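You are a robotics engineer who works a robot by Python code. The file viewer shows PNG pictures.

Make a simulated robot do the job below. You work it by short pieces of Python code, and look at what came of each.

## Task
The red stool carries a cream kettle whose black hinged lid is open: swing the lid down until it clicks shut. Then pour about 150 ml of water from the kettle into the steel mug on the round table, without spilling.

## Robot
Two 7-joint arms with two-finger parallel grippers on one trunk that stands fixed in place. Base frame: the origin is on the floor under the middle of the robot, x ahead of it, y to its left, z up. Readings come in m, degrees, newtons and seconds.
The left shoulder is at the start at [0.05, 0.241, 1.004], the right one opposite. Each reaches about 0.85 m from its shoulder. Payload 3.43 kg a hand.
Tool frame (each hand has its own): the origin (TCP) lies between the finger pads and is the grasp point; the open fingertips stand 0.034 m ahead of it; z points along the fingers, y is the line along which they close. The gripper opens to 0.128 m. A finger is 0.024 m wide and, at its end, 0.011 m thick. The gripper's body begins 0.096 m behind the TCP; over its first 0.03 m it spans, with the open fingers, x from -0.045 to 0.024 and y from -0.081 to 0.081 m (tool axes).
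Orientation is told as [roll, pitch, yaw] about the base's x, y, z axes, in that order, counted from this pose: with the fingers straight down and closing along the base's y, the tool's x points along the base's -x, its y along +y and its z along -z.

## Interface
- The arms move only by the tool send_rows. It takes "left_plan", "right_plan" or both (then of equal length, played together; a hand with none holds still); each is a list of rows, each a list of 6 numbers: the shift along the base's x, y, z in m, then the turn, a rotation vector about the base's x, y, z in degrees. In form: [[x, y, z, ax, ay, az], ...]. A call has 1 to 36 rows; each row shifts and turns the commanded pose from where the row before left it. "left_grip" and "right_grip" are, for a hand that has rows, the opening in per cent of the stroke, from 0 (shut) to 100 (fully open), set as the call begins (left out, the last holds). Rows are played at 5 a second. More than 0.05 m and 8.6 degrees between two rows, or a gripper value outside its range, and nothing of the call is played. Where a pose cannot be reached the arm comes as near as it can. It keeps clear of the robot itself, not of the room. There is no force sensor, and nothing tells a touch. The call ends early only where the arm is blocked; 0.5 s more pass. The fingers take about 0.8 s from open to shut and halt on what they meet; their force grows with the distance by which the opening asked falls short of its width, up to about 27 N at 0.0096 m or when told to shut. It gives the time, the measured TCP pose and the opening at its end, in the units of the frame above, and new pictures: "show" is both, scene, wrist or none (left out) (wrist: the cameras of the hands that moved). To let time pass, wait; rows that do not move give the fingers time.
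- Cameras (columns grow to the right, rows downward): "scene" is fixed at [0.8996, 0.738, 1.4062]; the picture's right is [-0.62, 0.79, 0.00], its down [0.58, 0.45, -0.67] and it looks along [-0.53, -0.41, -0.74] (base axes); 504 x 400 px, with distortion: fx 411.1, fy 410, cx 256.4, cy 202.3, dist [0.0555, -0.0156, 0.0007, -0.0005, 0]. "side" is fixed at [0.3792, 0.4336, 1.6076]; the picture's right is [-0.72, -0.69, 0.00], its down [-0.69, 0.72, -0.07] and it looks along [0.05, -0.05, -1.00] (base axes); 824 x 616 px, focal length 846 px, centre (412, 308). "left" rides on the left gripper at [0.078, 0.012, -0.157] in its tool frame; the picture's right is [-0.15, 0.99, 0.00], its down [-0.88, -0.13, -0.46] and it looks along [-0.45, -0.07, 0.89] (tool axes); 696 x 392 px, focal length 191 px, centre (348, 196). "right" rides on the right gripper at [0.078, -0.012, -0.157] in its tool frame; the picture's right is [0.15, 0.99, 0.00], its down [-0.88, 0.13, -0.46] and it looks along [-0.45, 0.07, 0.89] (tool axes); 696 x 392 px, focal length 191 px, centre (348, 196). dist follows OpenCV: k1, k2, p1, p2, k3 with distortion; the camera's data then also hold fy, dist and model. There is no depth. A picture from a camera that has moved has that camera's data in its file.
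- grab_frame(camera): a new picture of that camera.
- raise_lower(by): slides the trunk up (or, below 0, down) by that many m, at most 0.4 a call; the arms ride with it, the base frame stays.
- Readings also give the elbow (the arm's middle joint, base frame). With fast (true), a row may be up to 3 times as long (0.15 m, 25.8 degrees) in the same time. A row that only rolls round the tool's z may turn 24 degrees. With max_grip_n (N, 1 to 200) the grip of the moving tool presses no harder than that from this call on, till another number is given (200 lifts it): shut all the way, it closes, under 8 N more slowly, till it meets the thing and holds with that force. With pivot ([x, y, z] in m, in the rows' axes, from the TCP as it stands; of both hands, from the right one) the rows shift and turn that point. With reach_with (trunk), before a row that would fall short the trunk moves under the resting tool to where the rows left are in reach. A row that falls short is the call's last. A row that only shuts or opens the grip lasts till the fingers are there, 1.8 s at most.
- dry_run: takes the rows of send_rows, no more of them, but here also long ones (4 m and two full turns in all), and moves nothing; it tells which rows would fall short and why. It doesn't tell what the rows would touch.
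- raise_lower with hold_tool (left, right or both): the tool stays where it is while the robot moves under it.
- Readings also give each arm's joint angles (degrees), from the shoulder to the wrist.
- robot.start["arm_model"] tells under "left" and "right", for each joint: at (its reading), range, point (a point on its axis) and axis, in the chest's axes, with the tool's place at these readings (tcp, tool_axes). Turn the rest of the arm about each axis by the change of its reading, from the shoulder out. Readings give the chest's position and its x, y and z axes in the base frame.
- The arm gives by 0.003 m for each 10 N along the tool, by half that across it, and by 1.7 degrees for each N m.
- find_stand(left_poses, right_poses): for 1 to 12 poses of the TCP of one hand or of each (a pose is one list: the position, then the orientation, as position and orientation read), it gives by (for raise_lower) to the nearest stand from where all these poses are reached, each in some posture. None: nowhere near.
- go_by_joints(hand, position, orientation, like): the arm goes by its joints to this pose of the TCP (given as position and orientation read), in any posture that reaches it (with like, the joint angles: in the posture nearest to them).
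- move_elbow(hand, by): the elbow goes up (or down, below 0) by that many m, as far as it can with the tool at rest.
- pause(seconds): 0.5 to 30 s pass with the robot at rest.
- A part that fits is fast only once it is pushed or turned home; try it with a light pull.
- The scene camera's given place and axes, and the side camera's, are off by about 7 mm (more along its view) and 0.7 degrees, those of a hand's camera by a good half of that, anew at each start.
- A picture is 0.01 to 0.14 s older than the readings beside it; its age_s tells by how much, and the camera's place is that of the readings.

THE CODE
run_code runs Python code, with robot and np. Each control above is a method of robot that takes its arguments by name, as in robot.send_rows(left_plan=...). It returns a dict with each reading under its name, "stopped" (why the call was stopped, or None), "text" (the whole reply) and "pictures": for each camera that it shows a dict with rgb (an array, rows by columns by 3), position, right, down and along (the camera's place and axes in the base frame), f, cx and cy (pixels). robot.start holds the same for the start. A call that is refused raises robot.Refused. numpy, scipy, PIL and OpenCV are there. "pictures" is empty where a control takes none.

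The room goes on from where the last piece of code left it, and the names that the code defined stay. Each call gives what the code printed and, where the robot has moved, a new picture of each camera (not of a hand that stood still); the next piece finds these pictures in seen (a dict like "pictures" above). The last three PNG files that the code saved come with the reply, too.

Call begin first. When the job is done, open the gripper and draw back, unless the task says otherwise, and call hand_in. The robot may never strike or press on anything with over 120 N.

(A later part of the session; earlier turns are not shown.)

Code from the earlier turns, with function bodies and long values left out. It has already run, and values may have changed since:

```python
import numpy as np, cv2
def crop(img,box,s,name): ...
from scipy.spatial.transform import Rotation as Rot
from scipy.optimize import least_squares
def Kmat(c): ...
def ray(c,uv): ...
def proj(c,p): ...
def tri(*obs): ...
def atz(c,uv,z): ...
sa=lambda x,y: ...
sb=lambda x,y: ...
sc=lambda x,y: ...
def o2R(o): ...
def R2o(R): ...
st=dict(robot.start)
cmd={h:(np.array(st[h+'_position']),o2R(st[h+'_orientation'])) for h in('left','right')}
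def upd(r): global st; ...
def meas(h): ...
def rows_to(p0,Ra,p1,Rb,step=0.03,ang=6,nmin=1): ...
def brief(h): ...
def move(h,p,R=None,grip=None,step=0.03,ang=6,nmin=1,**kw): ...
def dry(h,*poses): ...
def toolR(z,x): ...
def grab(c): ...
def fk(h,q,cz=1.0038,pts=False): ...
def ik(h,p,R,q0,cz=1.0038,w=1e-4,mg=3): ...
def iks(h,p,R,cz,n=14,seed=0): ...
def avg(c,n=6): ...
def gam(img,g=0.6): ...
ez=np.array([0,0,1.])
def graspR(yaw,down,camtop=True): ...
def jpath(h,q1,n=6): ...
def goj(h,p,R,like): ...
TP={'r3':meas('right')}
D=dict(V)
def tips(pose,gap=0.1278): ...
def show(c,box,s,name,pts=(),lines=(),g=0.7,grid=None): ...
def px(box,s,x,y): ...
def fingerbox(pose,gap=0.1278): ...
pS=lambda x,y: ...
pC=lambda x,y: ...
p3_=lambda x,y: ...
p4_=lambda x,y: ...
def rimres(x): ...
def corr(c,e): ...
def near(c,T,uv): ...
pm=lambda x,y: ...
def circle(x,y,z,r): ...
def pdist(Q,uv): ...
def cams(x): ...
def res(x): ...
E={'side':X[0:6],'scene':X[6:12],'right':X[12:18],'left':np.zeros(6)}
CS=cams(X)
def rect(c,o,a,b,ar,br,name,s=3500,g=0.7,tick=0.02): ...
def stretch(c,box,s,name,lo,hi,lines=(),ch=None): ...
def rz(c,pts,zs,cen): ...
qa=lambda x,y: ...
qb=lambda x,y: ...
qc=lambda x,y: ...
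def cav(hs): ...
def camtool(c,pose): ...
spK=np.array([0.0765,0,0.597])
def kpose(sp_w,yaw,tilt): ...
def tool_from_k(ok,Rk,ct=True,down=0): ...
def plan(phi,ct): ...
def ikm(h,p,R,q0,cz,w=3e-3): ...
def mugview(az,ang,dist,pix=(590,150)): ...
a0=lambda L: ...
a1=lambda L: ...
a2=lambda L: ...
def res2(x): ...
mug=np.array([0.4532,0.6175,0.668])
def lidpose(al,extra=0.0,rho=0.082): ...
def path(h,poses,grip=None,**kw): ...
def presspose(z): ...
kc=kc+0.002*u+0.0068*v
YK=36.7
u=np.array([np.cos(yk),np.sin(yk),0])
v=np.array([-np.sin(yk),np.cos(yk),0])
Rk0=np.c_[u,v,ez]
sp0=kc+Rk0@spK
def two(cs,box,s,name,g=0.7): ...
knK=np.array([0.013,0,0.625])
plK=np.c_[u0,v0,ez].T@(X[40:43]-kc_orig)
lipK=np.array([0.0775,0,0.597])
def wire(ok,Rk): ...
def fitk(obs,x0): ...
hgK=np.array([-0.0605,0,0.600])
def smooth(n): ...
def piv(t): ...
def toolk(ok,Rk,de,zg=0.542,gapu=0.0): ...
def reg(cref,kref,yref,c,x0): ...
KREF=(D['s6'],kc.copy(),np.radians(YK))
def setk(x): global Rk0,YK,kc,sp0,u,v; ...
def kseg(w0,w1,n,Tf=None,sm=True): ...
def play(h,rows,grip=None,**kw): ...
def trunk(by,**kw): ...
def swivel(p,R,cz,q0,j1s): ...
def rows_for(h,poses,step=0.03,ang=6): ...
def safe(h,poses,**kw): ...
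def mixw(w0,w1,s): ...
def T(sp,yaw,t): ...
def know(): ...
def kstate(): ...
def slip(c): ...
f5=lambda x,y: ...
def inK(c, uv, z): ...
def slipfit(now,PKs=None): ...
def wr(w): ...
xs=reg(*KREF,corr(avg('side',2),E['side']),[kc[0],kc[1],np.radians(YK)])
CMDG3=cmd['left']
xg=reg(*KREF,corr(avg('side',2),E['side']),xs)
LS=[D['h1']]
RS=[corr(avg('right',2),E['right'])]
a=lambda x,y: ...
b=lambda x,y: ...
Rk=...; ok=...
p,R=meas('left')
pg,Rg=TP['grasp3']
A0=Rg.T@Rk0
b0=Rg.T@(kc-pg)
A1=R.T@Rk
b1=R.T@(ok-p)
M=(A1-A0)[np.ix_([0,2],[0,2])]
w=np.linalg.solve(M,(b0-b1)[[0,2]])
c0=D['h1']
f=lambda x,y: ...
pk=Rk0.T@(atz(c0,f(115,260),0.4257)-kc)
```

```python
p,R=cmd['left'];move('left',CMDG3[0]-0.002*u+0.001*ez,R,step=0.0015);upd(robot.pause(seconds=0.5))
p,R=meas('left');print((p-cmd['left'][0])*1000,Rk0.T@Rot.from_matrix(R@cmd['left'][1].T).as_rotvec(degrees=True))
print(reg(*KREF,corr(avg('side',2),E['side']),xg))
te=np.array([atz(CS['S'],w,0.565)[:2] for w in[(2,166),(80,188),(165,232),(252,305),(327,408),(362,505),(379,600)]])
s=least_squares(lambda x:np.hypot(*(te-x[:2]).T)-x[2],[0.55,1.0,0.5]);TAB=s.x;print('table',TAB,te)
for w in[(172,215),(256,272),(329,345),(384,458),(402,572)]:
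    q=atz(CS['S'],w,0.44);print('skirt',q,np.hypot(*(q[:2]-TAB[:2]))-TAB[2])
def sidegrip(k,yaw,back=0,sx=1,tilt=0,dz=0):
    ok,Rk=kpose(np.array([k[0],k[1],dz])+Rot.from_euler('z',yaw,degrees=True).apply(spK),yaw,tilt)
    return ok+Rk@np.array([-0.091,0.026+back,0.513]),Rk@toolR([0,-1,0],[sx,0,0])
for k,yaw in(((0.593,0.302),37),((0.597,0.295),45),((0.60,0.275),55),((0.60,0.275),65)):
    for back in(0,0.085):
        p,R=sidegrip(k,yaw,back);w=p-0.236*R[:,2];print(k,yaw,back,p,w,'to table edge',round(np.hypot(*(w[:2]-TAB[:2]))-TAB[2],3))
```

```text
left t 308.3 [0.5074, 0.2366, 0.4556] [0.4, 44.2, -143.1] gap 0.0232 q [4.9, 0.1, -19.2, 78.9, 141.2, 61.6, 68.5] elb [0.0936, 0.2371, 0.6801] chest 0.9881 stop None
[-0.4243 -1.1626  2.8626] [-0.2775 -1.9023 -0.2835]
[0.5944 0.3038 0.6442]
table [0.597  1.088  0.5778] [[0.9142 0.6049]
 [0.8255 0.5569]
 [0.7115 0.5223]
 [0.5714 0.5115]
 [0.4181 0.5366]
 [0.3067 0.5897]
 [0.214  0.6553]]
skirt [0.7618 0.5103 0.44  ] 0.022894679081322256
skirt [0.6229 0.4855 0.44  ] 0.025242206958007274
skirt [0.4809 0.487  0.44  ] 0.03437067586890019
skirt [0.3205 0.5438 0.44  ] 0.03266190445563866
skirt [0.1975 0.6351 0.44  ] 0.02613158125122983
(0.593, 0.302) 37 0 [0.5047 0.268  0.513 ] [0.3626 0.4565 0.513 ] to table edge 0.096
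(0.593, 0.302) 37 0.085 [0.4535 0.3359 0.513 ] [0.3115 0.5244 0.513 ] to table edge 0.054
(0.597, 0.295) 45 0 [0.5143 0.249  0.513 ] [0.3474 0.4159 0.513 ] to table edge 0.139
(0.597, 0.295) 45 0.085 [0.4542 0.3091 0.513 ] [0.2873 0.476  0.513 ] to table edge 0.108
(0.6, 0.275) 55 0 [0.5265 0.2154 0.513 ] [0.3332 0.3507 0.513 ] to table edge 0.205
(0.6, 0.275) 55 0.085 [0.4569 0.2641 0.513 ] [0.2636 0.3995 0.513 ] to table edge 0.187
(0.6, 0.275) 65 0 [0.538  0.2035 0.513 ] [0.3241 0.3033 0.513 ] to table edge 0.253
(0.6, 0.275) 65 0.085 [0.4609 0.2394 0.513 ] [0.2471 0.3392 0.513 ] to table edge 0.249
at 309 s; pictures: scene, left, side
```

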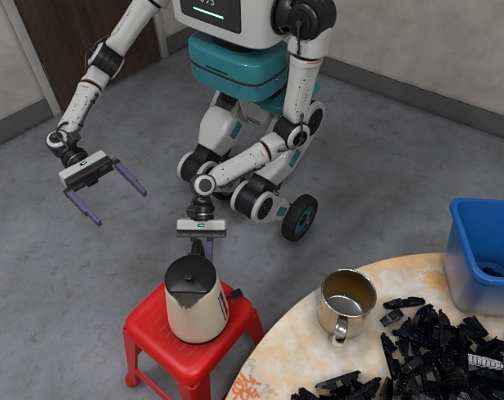

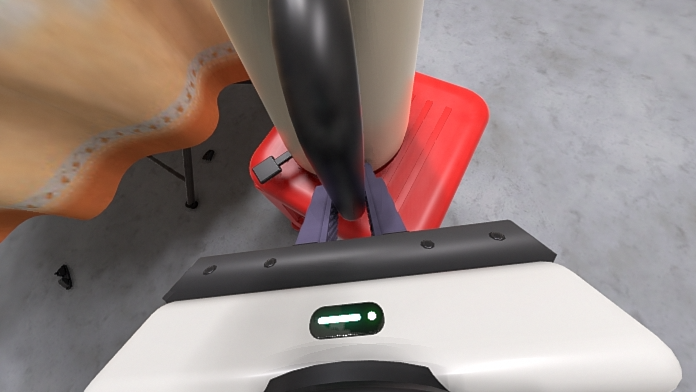

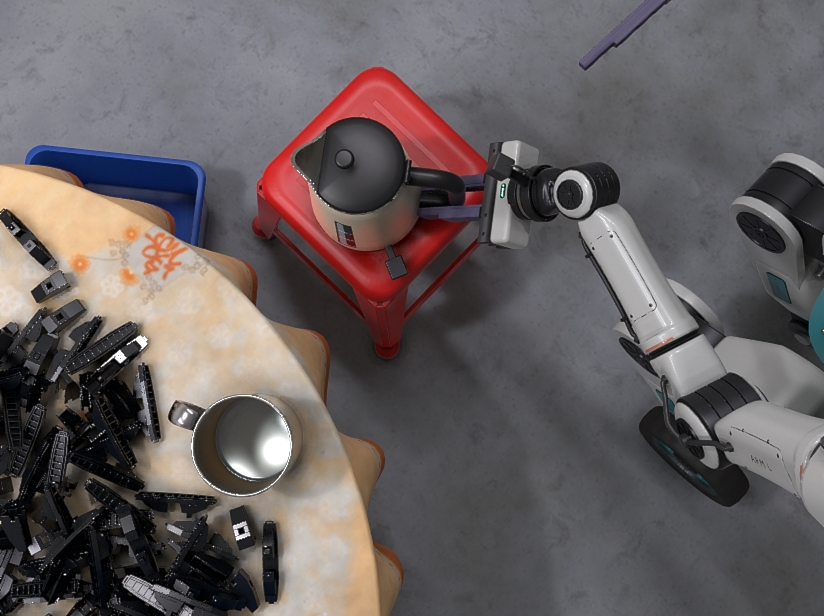

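```python
def Tside(sp,yaw,t,sx,back=0):
    ok,Rk=kpose(sp,yaw,t);return ok+Rk@np.array([-0.091,0.026+back,0.513]),Rk@toolR([0,-1,0],[sx,0,0])
k1=np.array([0.597,0.288,0]);Y1=52;s1=k1+Rot.from_euler('z',Y1,degrees=True).apply(spK)
for sx in(1,-1):
  for phi in(105,):
    hh_=np.array([np.cos(np.radians(phi)),np.sin(np.radians(phi)),0]);sP=mug-0.02*hh_+ez*0.024
    W=[(Tside(s1,Y1,0,sx,0.085),0.95),(Tside(s1,Y1,0,sx),0.95),(Tside(s1+0.2*ez,Y1,0,sx),1.15),(Tside([0.555,0.485,0.775],80,15,sx),1.15),(Tside(sP+0.04*ez,phi,44,sx),1.15),(Tside(sP+0.02*ez,phi,58,sx),1.15),(Tside(sP,phi,78,sx),1.15)]
    done=[]
    for q in iks('left',*W[1][0],0.95,n=8,seed=2):
        key=(np.sign(q[5]),np.sign(q[6]))
        if key in done:continue
        done.append(key);print('sx',sx,'phi',phi)
        for (p,R),c_ in W:
            q,e,m=ikm('left',p,R,q,c_);J=fk('left',q,c_,True)[2];print('  ',q.round(0),round(e,4),round(m),'el',J[3].round(2),'wr',J[5].round(2))
```

```text
sx 1 phi 105
   [  0.  48. -43.  70.  18.  50. -67.] 0.0 65 el [0.07 0.46 0.73] wr [0.27 0.43 0.51]
   [  8.  37. -39.  64.   4.  43. -59.] 0.0 60 el [0.1  0.42 0.7 ] wr [0.34 0.38 0.51]
   [  8.  37. -39.  64.   4.  43. -59.] 0.0 60 el [0.1  0.42 0.9 ] wr [0.34 0.38 0.71]
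   [-14.  30. -14.  85.  28.  25. -76.] 0.0 52 el [0.   0.39 0.88] wr [0.27 0.35 0.74]
   [-21.  15.   8.  98.  58.  14. -86.] 0.0 38 el [-0.04  0.32  0.86] wr [0.25 0.36 0.79]
   [-22.  15.  12. 102.  61.  10. -74.] 0.0 38 el [-0.04  0.33  0.87] wr [0.25 0.38 0.81]
   [-24.  17.  20. 105.  44.   3. -33.] 0.0 39 el [-0.05  0.34  0.87] wr [0.24 0.42 0.84]
sx -1 phi 105
   [ -7.   9.  24.  70. 112. -68. -24.] 0.0 32 el [0.03 0.3  0.65] wr [0.27 0.43 0.51]
   [  2.   7.  16.  64. 110. -60. -26.] 0.0 30 el [0.08 0.29 0.64] wr [0.34 0.38 0.51]
   [  2.   7.  16.  64. 110. -60. -26.] 0.0 30 el [0.08 0.29 0.84] wr [0.34 0.38 0.71]
   [-12.  -0.  21.  85. 119. -35. -15.] 0.0 23 el [0.   0.25 0.84] wr [0.27 0.35 0.74]
   [-14.  -6.  28.  98. 119. -15.  15.] 0.0 17 el [-0.01  0.22  0.85] wr [0.25 0.36 0.79]
   [-16.  -2.  27. 102. 111. -12.  42.] 0.0 21 el [-0.02  0.24  0.85] wr [0.25 0.38 0.81]
   [-19.   7.  28. 105. 101. -10.  82.] 0.0 30 el [-0.03  0.29  0.85] wr [0.24 0.42 0.84]
sx -1 phi 105
   [ 12.  54. -66.  70.  38.  54. 102.] 0.0 61 el [0.1  0.48 0.76] wr [0.27 0.43 0.51]
   [ 22.  45. -70.  64.  38.  48. 103.] 0.0 62 el [0.15 0.45 0.74] wr [0.34 0.38 0.51]
   [ 22.  45. -70.  64.  38.  48. 103.] 0.0 62 el [0.15 0.45 0.94] wr [0.34 0.38 0.71]
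   [ -1.  47. -45.  85.  71.  41.  79.] 0.0 59 el [0.06 0.46 0.93] wr [0.27 0.35 0.74]
   [-21.  28.  -4.  98.  82.  27.  81.] 0.0 45 el [-0.03  0.38  0.89] wr [0.25 0.36 0.79]
   [-24.  25.   4. 102.  82.  20.  93.] 0.0 42 el [-0.04  0.37  0.89] wr [0.25 0.38 0.81]
   [-27.  26.  13. 105.  84.  13. 115.] 0.0 39 el [-0.06  0.38  0.9 ] wr [0.24 0.42 0.84]
at 309 s; pictures: none, as the robot has not moved
```

```python
play('left',[[0,0,0.0008,0,0,0]]*2)
play('left',[[0]*6]*3,grip=19);play('left',[[0]*6]*3,grip=42)
p,R=cmd['left'];move('left',p-0.012*u+0.004*ez,R,step=0.004)
x=reg(*KREF,corr(avg('side',3),E['side']),xg);print(x,np.degrees(x[2]));setk(x)
gp2=np.array([-0.0985,0,0.521]);gR2=graspR(0,47)
gp,gR=gp2,gR2;G=T(sp0,YK,0)
p=G[0]-0.018*u;move('left',p,G[1],step=0.012)
move('left',G[0]-0.005*u,G[1],grip=23,step=0.004)
xs=reg(*KREF,corr(avg('side',2),E['side']),x)
for k in range(8):
    play('left',[list(np.r_[0.0008*u,0,0,0])]*2);p,R=meas('left')
    x=reg(*KREF,corr(avg('side',2),E['side']),xs);d=(x[:2]-xs[:2])@u[:2]
    print(k,Rk0.T@(p-kc),'kettle moved',round(d*1000,2),st['left_finger_gap'])
    if d>0.0002:break
play('left',[[0]*6]*4,grip=0,max_grip_n=200);upd(robot.pause(seconds=0.5));brief('left')
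xg=reg(*KREF,corr(avg('side',2),E['side']),xs);setk(xg)
pg,Rg=cmd['left'];gp=Rk0.T@(pg-kc);gR=Rk0.T@Rg;print(gp)
l0=avg('left',2)
safe('left',kseg((sp0,YK,0),(sp0+0.022*ez,YK,0),12));upd(robot.pause(seconds=0.5))
two([l0,avg('left',2)],(270,60,390,240),4,'a.png',g=0.55)
```

```text
left t 313.5 [0.4983, 0.231, 0.4587] [0.3, 42.2, -143.2] gap 0.0543 q [3.7, -0.5, -18.9, 81.5, 142.7, 63.5, 66.3] elb [0.0891, 0.2315, 0.6762] chest 0.9881 stop None
[0.5928 0.3023 0.6386] 36.58827598070123
left t 315.1 [0.5014, 0.2345, 0.5219] [0.6, 43.1, -143.2] gap 0.0543 q [3.1, 0.0, -18.6, 94.0, 145.1, 72.4, 58.9] elb [0.0863, 0.2354, 0.679] chest 0.986 stop None
left t 316.3 [0.5103, 0.2393, 0.5209] [0.5, 43.1, -143.2] gap 0.0293 q [4.6, 0.2, -17.7, 92.2, 146.1, 71.6, 58.3] elb [0.0956, 0.2385, 0.6799] chest 0.986 stop None
0 [-0.1001  0.0002  0.5219] kettle moved -0.0 0.0293
1 [-0.1009 -0.0011  0.5214] kettle moved 0.0 0.0293
2 [-0.0982 -0.0006  0.5215] kettle moved 0.0 0.0293
3 [-0.0983 -0.0018  0.5219] kettle moved 0.03 0.0292
4 [-0.0967 -0.001   0.5225] kettle moved 1.82 0.0293
left t 321.2 [0.516, 0.2449, 0.5218] [0.3, 42.9, -143.2] gap 0.0238 q [5.7, 0.3, -17.0, 91.3, 146.7, 71.6, 57.7] elb [0.1019, 0.2352, 0.681] chest 0.986 stop None
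[-0.0986 -0.0008  0.521 ]
left t 324.1 [0.5143, 0.245, 0.5409] [0.7, 42.8, -143.1] gap 0.0238 q [5.4, 0.0, -16.5, 95.6, 147.3, 74.4, 55.0] elb [0.0971, 0.2349, 0.6779] chest 0.9856 stop None
at 325 s; pictures: scene, left, side, a.png
```

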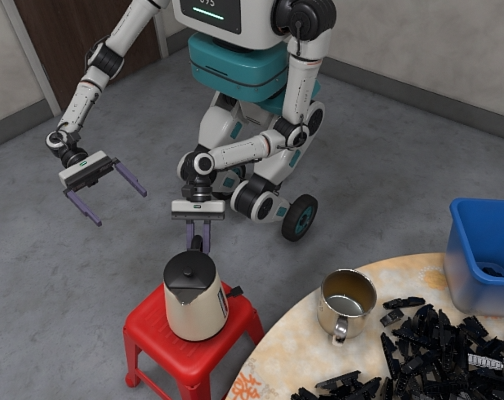

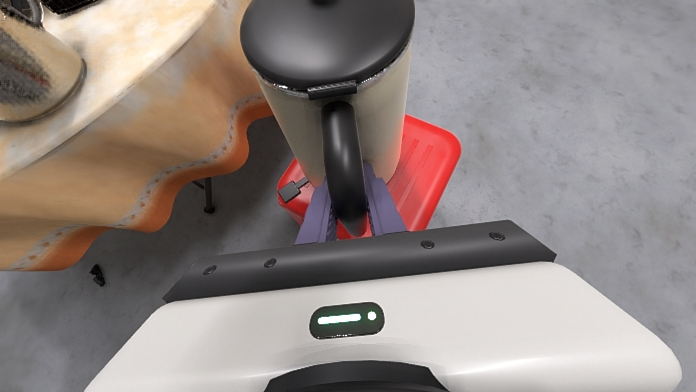

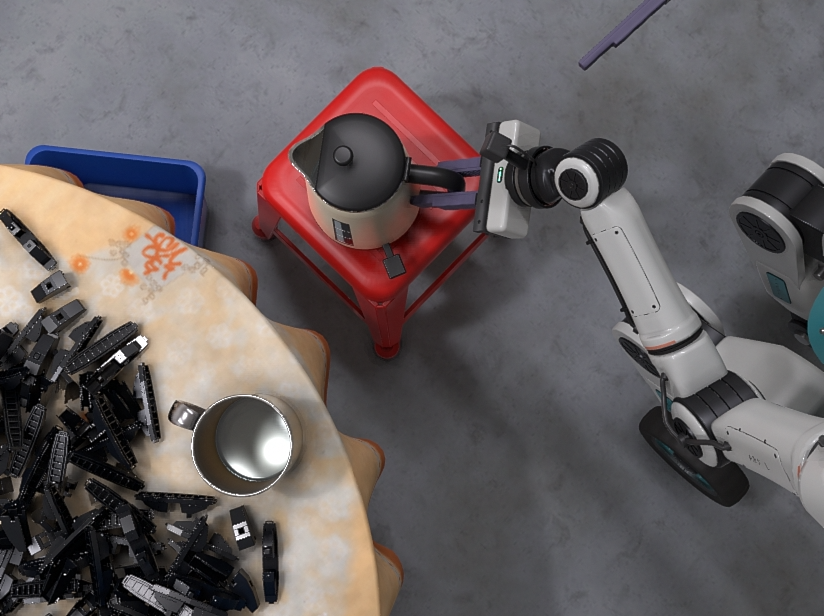

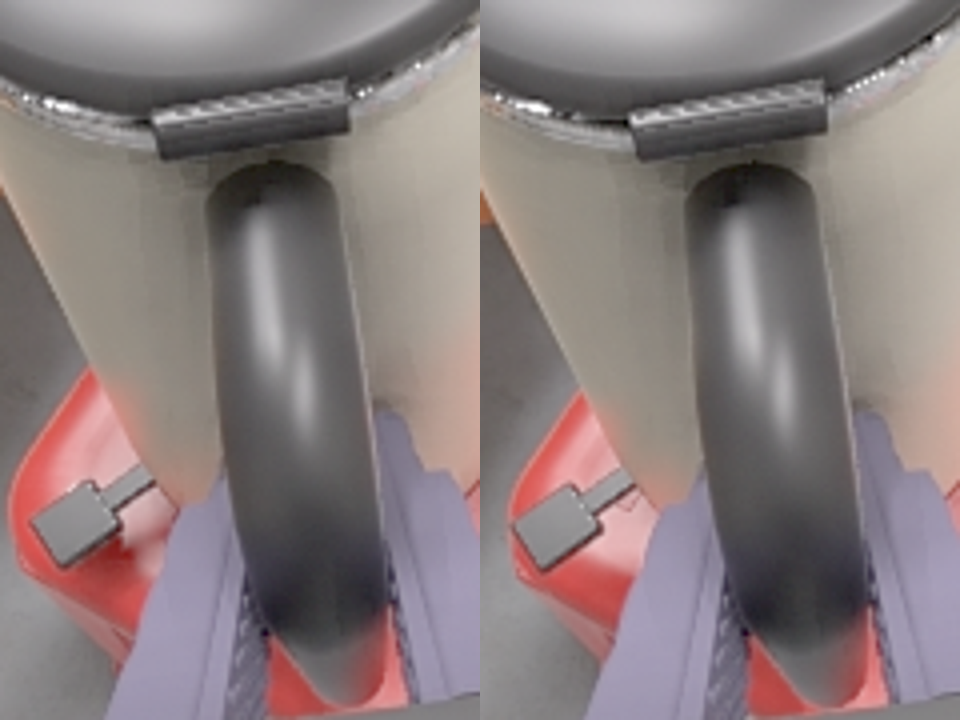

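```python
safe('right',[(np.array([0.57,-0.13,0.62]),graspR(80,12))])
safe('left',kseg((sp0+0.022*ez,YK,0),(s1+0.022*ez,Y1,0),16))
safe('left',kseg((s1+0.022*ez,Y1,0),(s1+0.005*ez,Y1,0),8))
for k in range(5):
    play('left',[[0,0,-0.001,0,0,0]]*2);p,R=meas('left');dz=(p-cmd['left'][0])[2]*1000
    dr=np.array([-np.sin(np.radians(Y1)),np.cos(np.radians(Y1)),0])@Rot.from_matrix(R@cmd['left'][1].T).as_rotvec(degrees=True)
    print(k,p[2],dz,dr)
    if dz>2.5 and dr<-0.4:break
play('left',[[0]*6]*3,grip=20);play('left',[[0]*6]*3,grip=45)
x=reg(*KREF,corr(avg('side',3),E['side']),[k1[0],k1[1],np.radians(Y1)]);print(x,np.degrees(x[2]));setk(x)
p,R=cmd['left'];move('left',p-0.075*u+0.04*ez,R,step=0.012)
```

```text
right t 326.0 [0.5705, -0.1288, 0.6195] [-0.7, 78.1, -100.8] gap 0.1278 q [43.2, 26.9, -48.7, 40.5, -44.0, 71.3, -108.6] elb [0.2524, -0.3694, 0.7883] chest 0.9856 stop None
left t 329.9 [0.5386, 0.2096, 0.543] [0.6, 43.0, -127.7] gap 0.0238 q [17.4, -6.4, -21.8, 78.7, 139.5, 84.6, 74.2] elb [0.1598, 0.1982, 0.7006] chest 0.9862 stop None
left t 331.9 [0.5351, 0.2091, 0.5268] [0.5, 43.0, -127.8] gap 0.0238 q [17.0, -6.5, -21.7, 75.8, 139.0, 82.1, 76.1] elb [0.16, 0.1982, 0.6994] chest 0.9862 stop None
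0 0.5244 0.40000000000006697 -0.001452496962155566
1 0.5236 1.6000000000000458 -0.001210414178486483
2 0.5231 3.1000000000001027 -0.5003532531338944
[0.5993 0.2898 0.8751] 50.137973192084544
left t 339.1 [0.4882, 0.1527, 0.561] [0.4, 43.3, -128.0] gap 0.0579 q [15.1, -5.2, -35.4, 85.8, 141.1, 96.6, 81.3] elb [0.1444, 0.1991, 0.6929] chest 0.9867 stop None
at 339 s; pictures: scene, right, left, side
```

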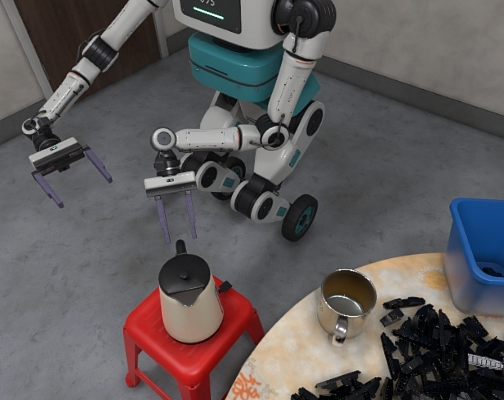

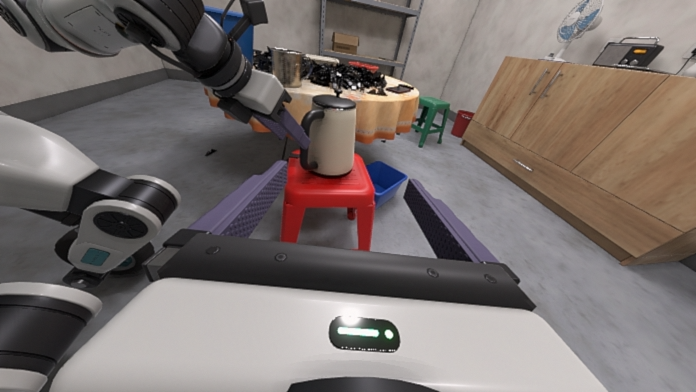

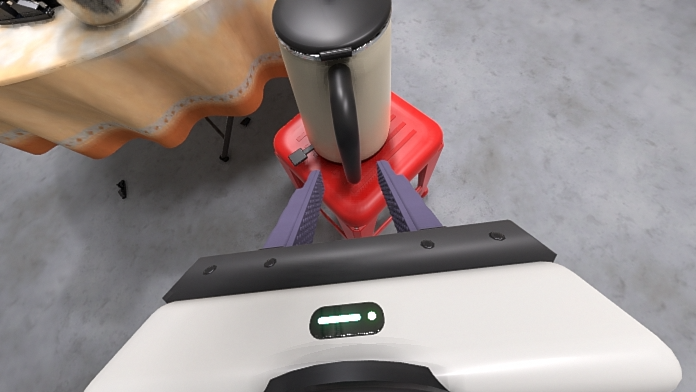

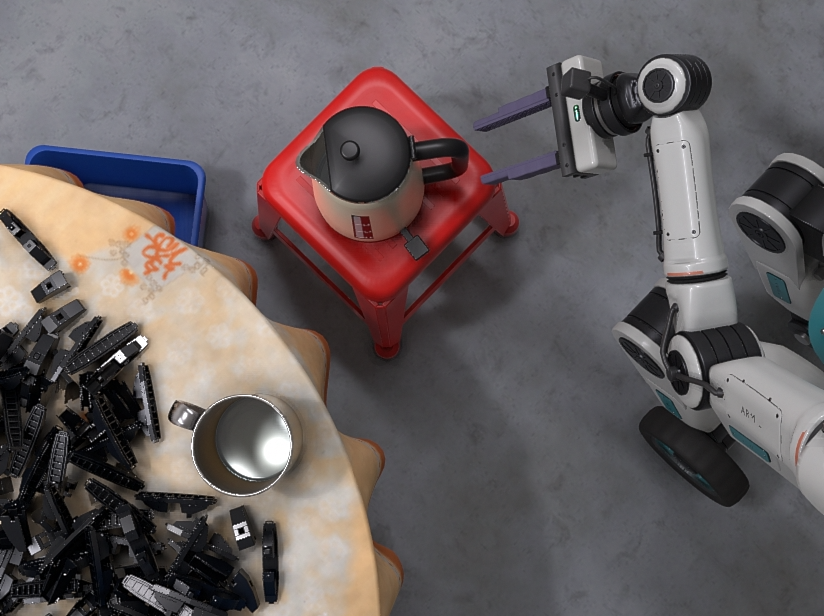

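```python
D['s20']=corr(avg('side',3),E['side'])
x=reg(*KREF,D['s20'],[kc[0],kc[1],np.radians(52)]);print(x,np.degrees(x[2]));setk(x);L,Pp=wire(kc,Rk0)
show(D['s20'],(285,95,485,275),5,'a.png',lines=L,pts=Pp)
safe('right',[(np.array([0.50,-0.22,0.66]),graspR(60,12))])
trunk(0.22);cz=st['chest position'][2]
pp,RR=Tside(sp0+0.27*ez,YK,0,1,0.10)
q,e,m=ikm('left',pp,RR,np.array([0,48,-43,70,18,50,-67.]),cz);print(q,e);jpath('left',q,7)
```

```text
[0.5993 0.2898 0.8772] 50.26098254665502
right t 340.6 [0.5002, -0.2181, 0.6601] [-1.3, 78.2, -121.8] gap 0.1278 q [13.0, 54.8, -34.4, 87.5, -34.0, 40.8, -101.7] elb [0.1084, -0.4893, 0.8086] chest 0.9868 stop None
left t 343.8 [0.4877, 0.1522, 0.7782] [0.4, 43.2, -128.0] gap 0.0579 q [15.3, -5.3, -35.4, 85.9, 141.1, 96.8, 81.1] elb [0.1459, 0.2011, 0.9109] chest 1.2051 stop None
[  0.2341  52.9349 -44.8806  71.846   19.938   51.7409 -66.5206] 1.5026674004894715e-06
[0.4878 0.1518 0.7804] z [ 0.43  0.54 -0.73] x [0.45 0.57 0.69] wr [0.3877 0.0253 0.9523] el [0.1469 0.2009 0.9127]
[0.5131 0.2565 0.8135] z [ 0.57  0.75 -0.34] x [ 0.59 -0.09  0.8 ] wr [0.3795 0.0796 0.8932] el [0.1342 0.2529 0.9063]
[0.5265 0.3128 0.8659] z [0.69 0.72 0.1 ] x [ 0.64 -0.67  0.37] wr [0.3646 0.1432 0.8435] el [0.1196 0.3046 0.909 ]
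[0.5296 0.32   0.905 ] z [0.79 0.45 0.42] x [ 0.6  -0.72 -0.35] wr [0.344  0.2145 0.8057] el [0.1042 0.3545 0.921 ]
[0.5196 0.2987 0.9051] z [0.85 0.03 0.52] x [ 0.52 -0.18 -0.84] wr [0.3191 0.2913 0.7821] el [0.0892 0.4012 0.9418]
[0.492  0.2817 0.8594] z [ 0.85 -0.38  0.36] x [ 0.52  0.53 -0.67] wr [0.2915 0.3711 0.7742] el [0.0758 0.4434 0.9708]
[0.4443 0.3003 0.783 ] z [ 0.77 -0.64 -0.  ] x [ 0.64  0.77 -0.  ] wr [0.2635 0.4512 0.783 ] el [0.065 0.48  1.007]
at 344 s; pictures: scene, right, left, side, a.png
```

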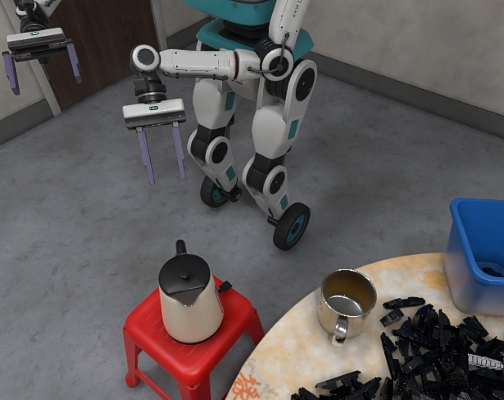

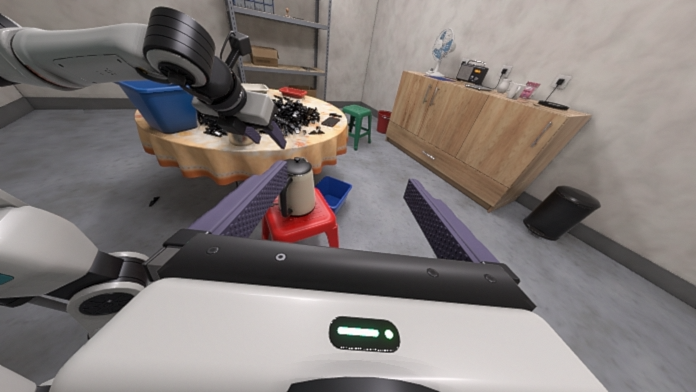

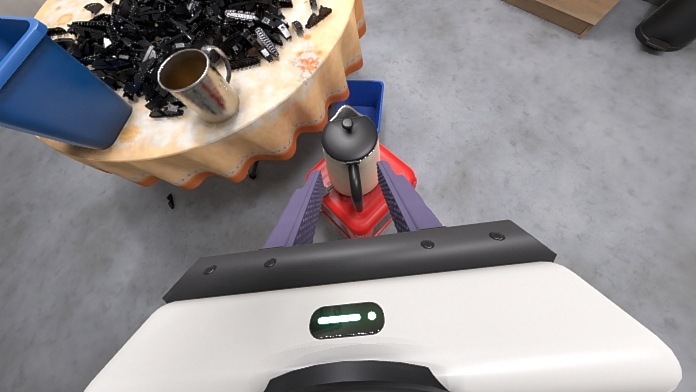

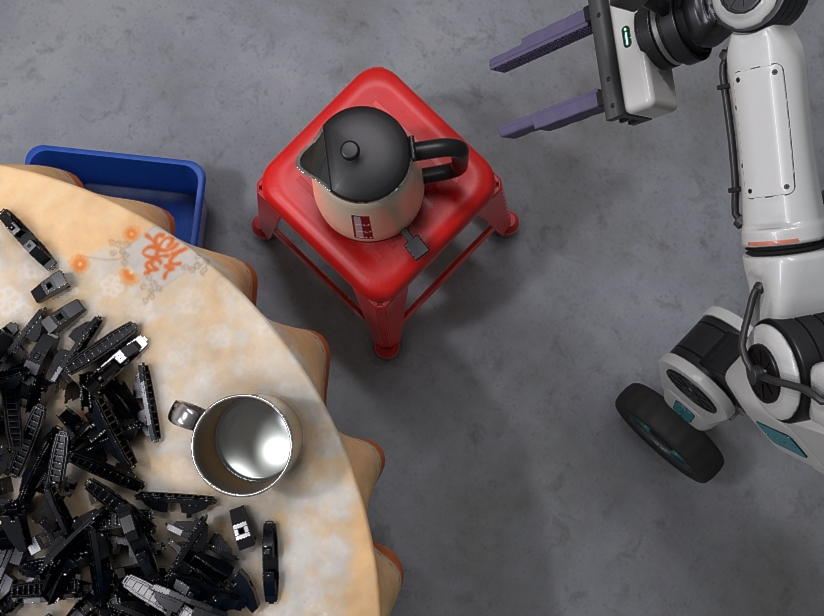

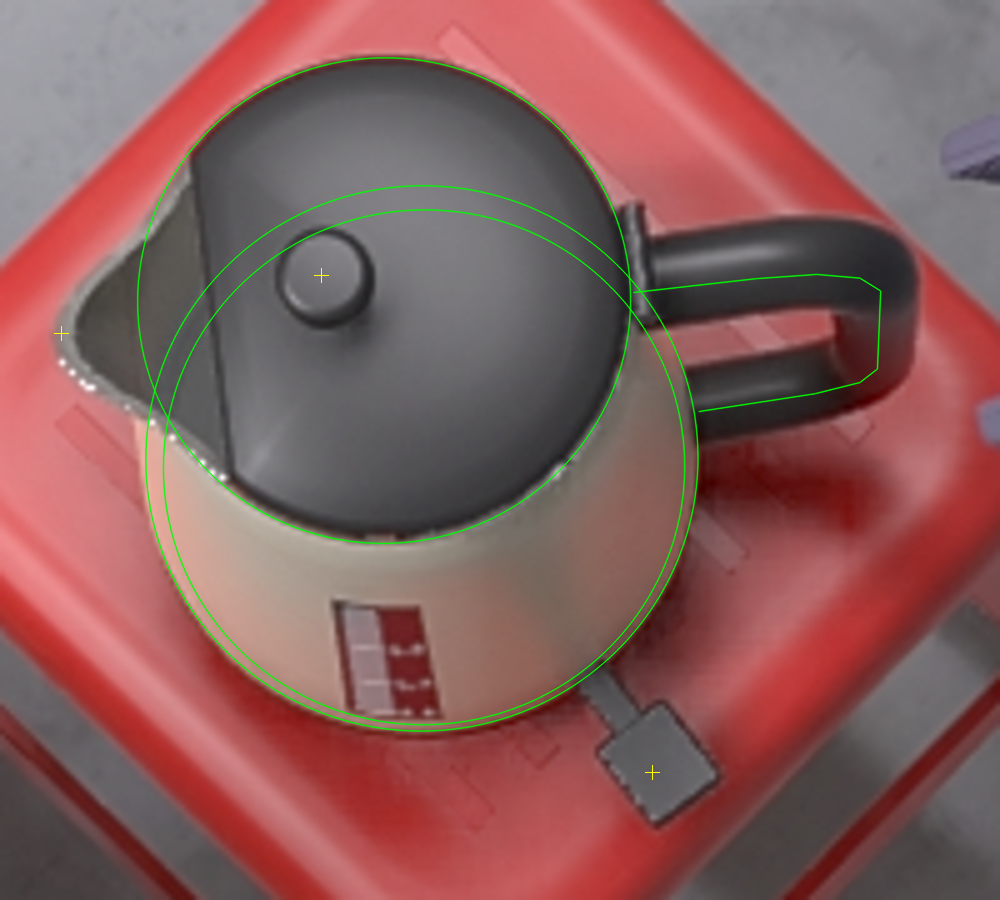

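```python
setk([0.5991,0.2895,np.radians(52)])
pp,RR=Tside(sp0+0.27*ez,YK,0,1,0.10)
q,e,m=ikm('left',pp,RR,np.array([0,48,-43,70,18,50,-67.]),cz)
goj('left',pp,RR,q)
play('left',[[0]*6]*3,grip=40)
trunk(-0.25)
safe('left',[Tside(sp0,YK,0,1,0.10)]);upd(robot.pause(seconds=0.5))
D['l20']=corr(avg('left',4),E['left']);L,Pp=wire(kc,Rk0)
rect(D['l20'],kc,u,ez,(-0.16,-0.02),(0.41,0.62),'a.png',s=5000,tick=0.01)
```

```text
left t 347.3 [0.4435, 0.2952, 0.7818] [90.2, 0.3, -128.1] gap 0.0579 q [0.6, 53.5, -47.6, 73.7, 25.3, 50.7, -71.4] elb [0.0661, 0.4821, 1.0125] chest 1.2062 stop None
left t 352.0 [0.4445, 0.296, 0.534] [90.1, 0.2, -128.1] gap 0.0508 q [-0.2, 52.7, -45.9, 73.1, 23.4, 50.5, -70.2] elb [0.0629, 0.479, 0.7604] chest 0.9575 stop None
left t 352.5 [0.4434, 0.2937, 0.512] [90.1, -0.4, -128.2] gap 0.0508 q [1.6, 49.3, -47.3, 67.2, 21.5, 53.3, -69.1] elb [0.0683, 0.4683, 0.7451] chest 0.9575 stop None
at 353 s; pictures: scene, right, left, side, a.png
```

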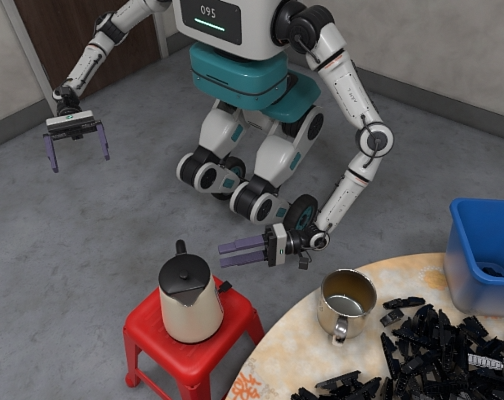

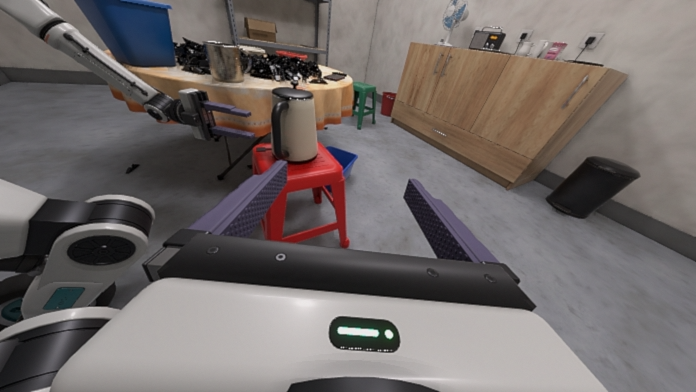

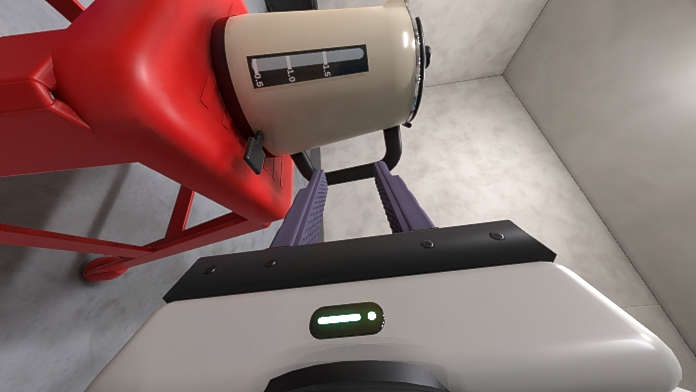

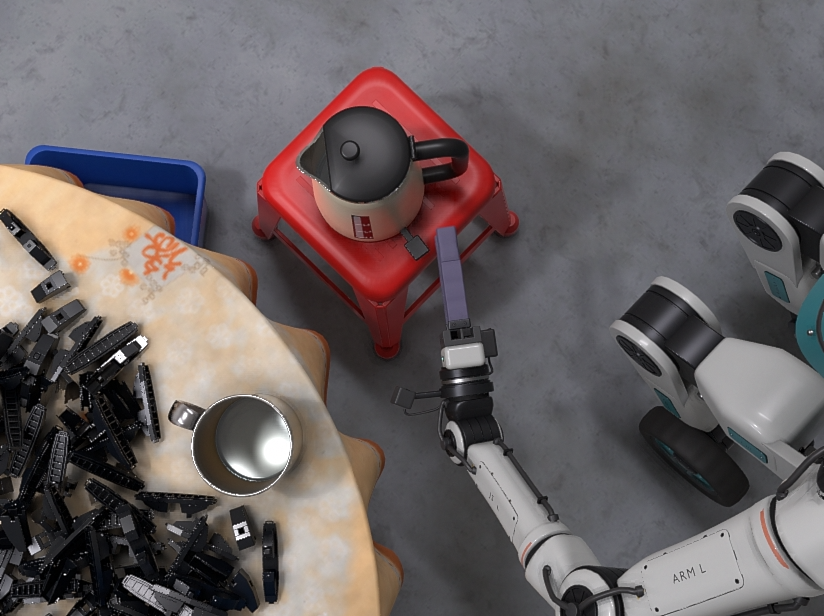

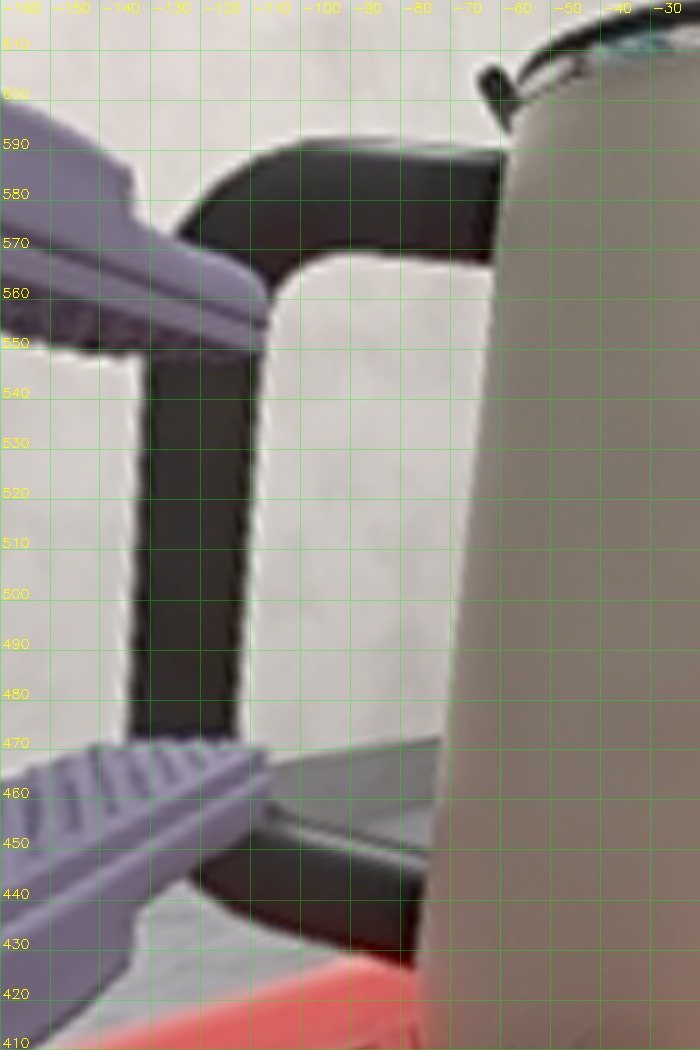

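```python
gR=toolR([0,-1,0],[1,0,0]);gp=np.array([-0.0895,-0.026,0.510])
G=T(sp0,YK,0)
move('left',G[0]+0.085*v,G[1],grip=10,step=0.01);upd(robot.pause(seconds=0.5))
p,R=meas('left');print(Rk0.T@(p-kc))
D['l21']=corr(avg('left',4),E['left']);D['s21']=corr(avg('side',3),E['side'])
rect(D['l21'],kc,u,ez,(-0.16,-0.02),(0.41,0.62),'a.png',s=5000,tick=0.01)
rect(D['s21'],kc+0.53*ez,u,v,(-0.17,0.02),(-0.04,0.16),'b.png',s=4500,tick=0.01)
rect(D['l20'],kc+0.072*v,u,ez,(-0.04,0.04),(0.41,0.58),'c.png',s=5500,tick=0.02)
```

```text
left t 354.7 [0.4963, 0.2533, 0.5106] [90.0, -0.4, -128.2] gap 0.013 q [10.0, 42.3, -49.4, 62.3, 18.0, 48.0, -66.7] elb [0.1051, 0.4379, 0.7229] chest 0.9575 stop None
[-0.0916  0.059   0.5108]
at 355 s; pictures: scene, left, side, a.png, b.png, c.png
```

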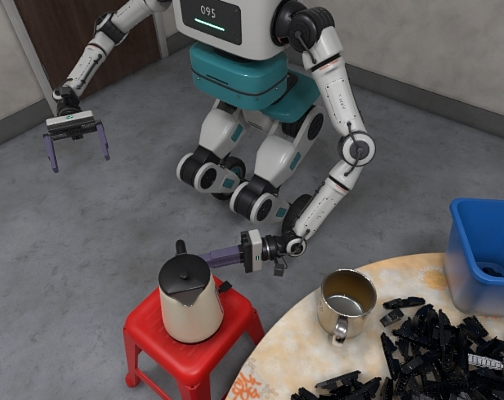

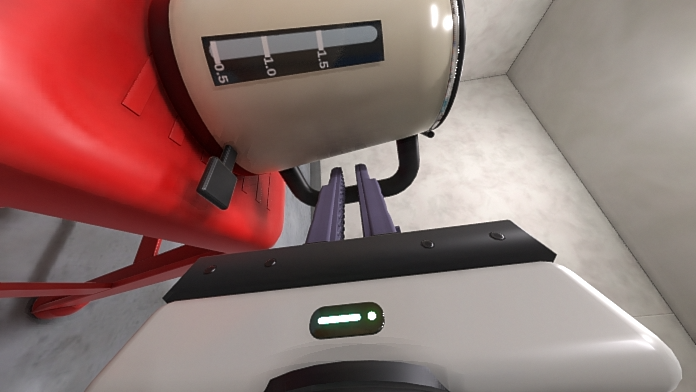

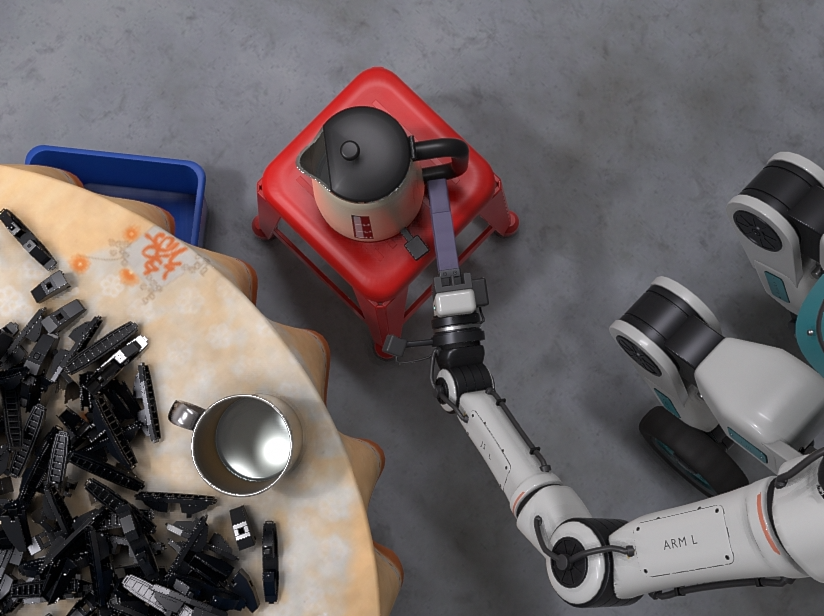

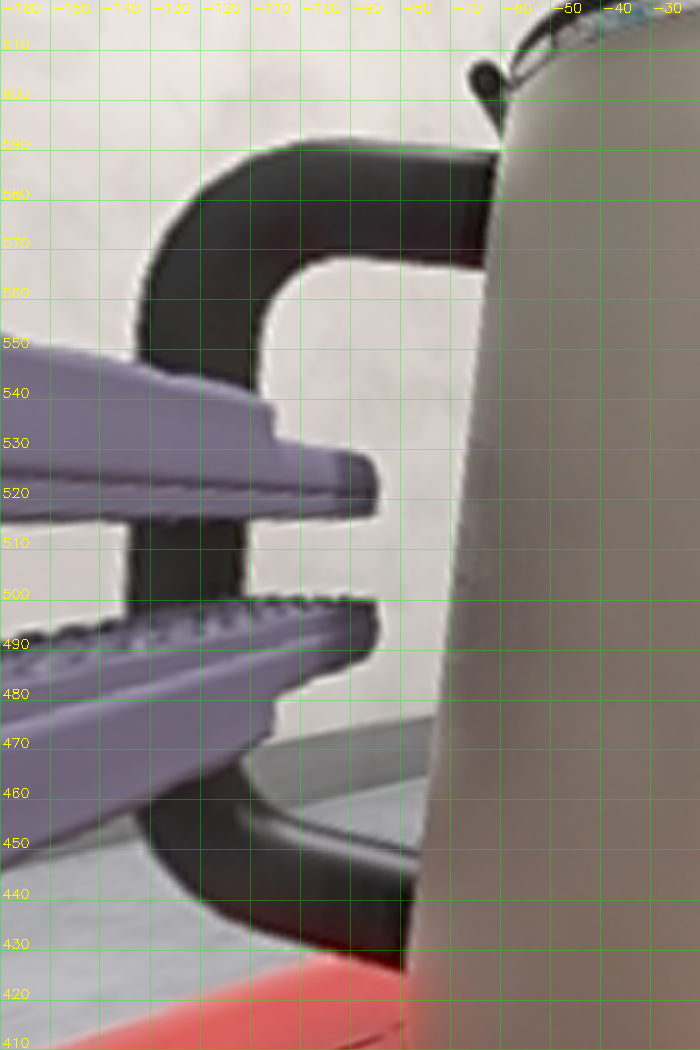

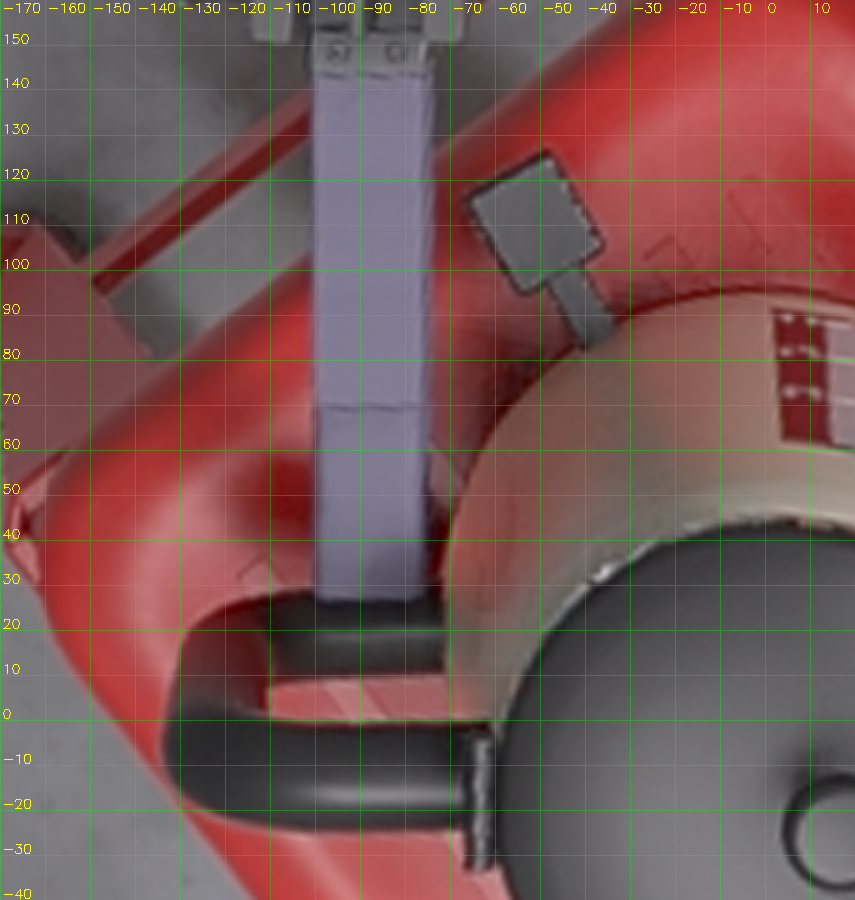

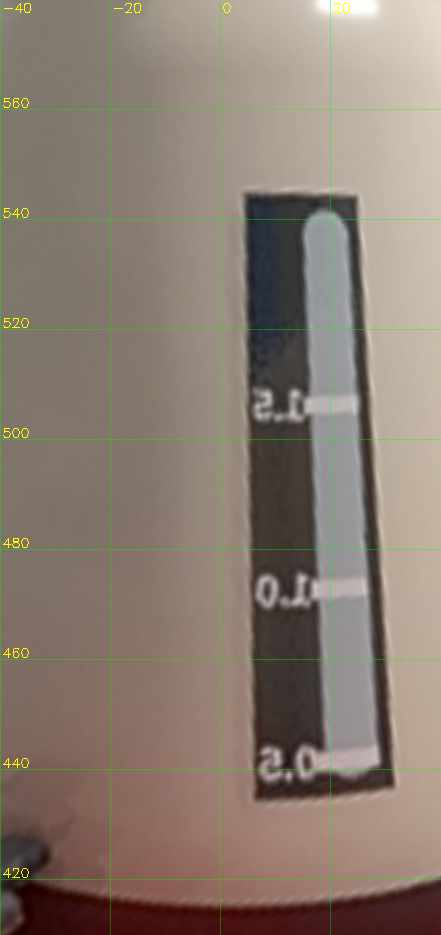

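```python
xs=reg(*KREF,corr(avg('side',2),E['side']),[kc[0],kc[1],np.radians(YK)])
move('left',G[0]+0.04*v,G[1],step=0.005)
print(reg(*KREF,corr(avg('side',2),E['side']),xs)-xs)
move('left',G[0],G[1],step=0.005)
print(reg(*KREF,corr(avg('side',2),E['side']),xs)-xs)
play('left',[[0]*6]*4,grip=48);brief('left')
print(reg(*KREF,corr(avg('side',2),E['side']),xs)-xs)
p,R=meas('left');print(Rk0.T@(p-kc))
D['l22']=corr(avg('left',4),E['left']);rect(D['l22'],kc,u,ez,(-0.16,-0.02),(0.41,0.62),'a.png',s=5000,tick=0.01)
```

```text
left t 357.3 [0.5331, 0.2257, 0.5088] [90.0, -0.4, -128.2] gap 0.013 q [15.5, 37.1, -50.9, 57.7, 16.0, 45.5, -65.2] elb [0.1306, 0.4158, 0.7131] chest 0.9575 stop None
[-0.      0.     -0.0006]
left t 359.2 [0.5628, 0.2006, 0.5094] [90.0, -0.3, -128.2] gap 0.013 q [20.4, 32.1, -52.2, 52.3, 14.2, 44.1, -63.9] elb [0.156, 0.3949, 0.7077] chest 0.9575 stop None
[ 0.     -0.      0.0001]
left t 361.0 [0.5628, 0.2006, 0.5092] [89.9, -0.3, -127.8] gap 0.0609 q [20.1, 32.0, -51.8, 52.8, 14.4, 43.6, -64.4] elb [0.1538, 0.3917, 0.7064] chest 0.9575 stop None
[-0. -0.  0.]
[-0.0924 -0.0261  0.5092]
at 361 s; pictures: scene, left, side, a.png
```

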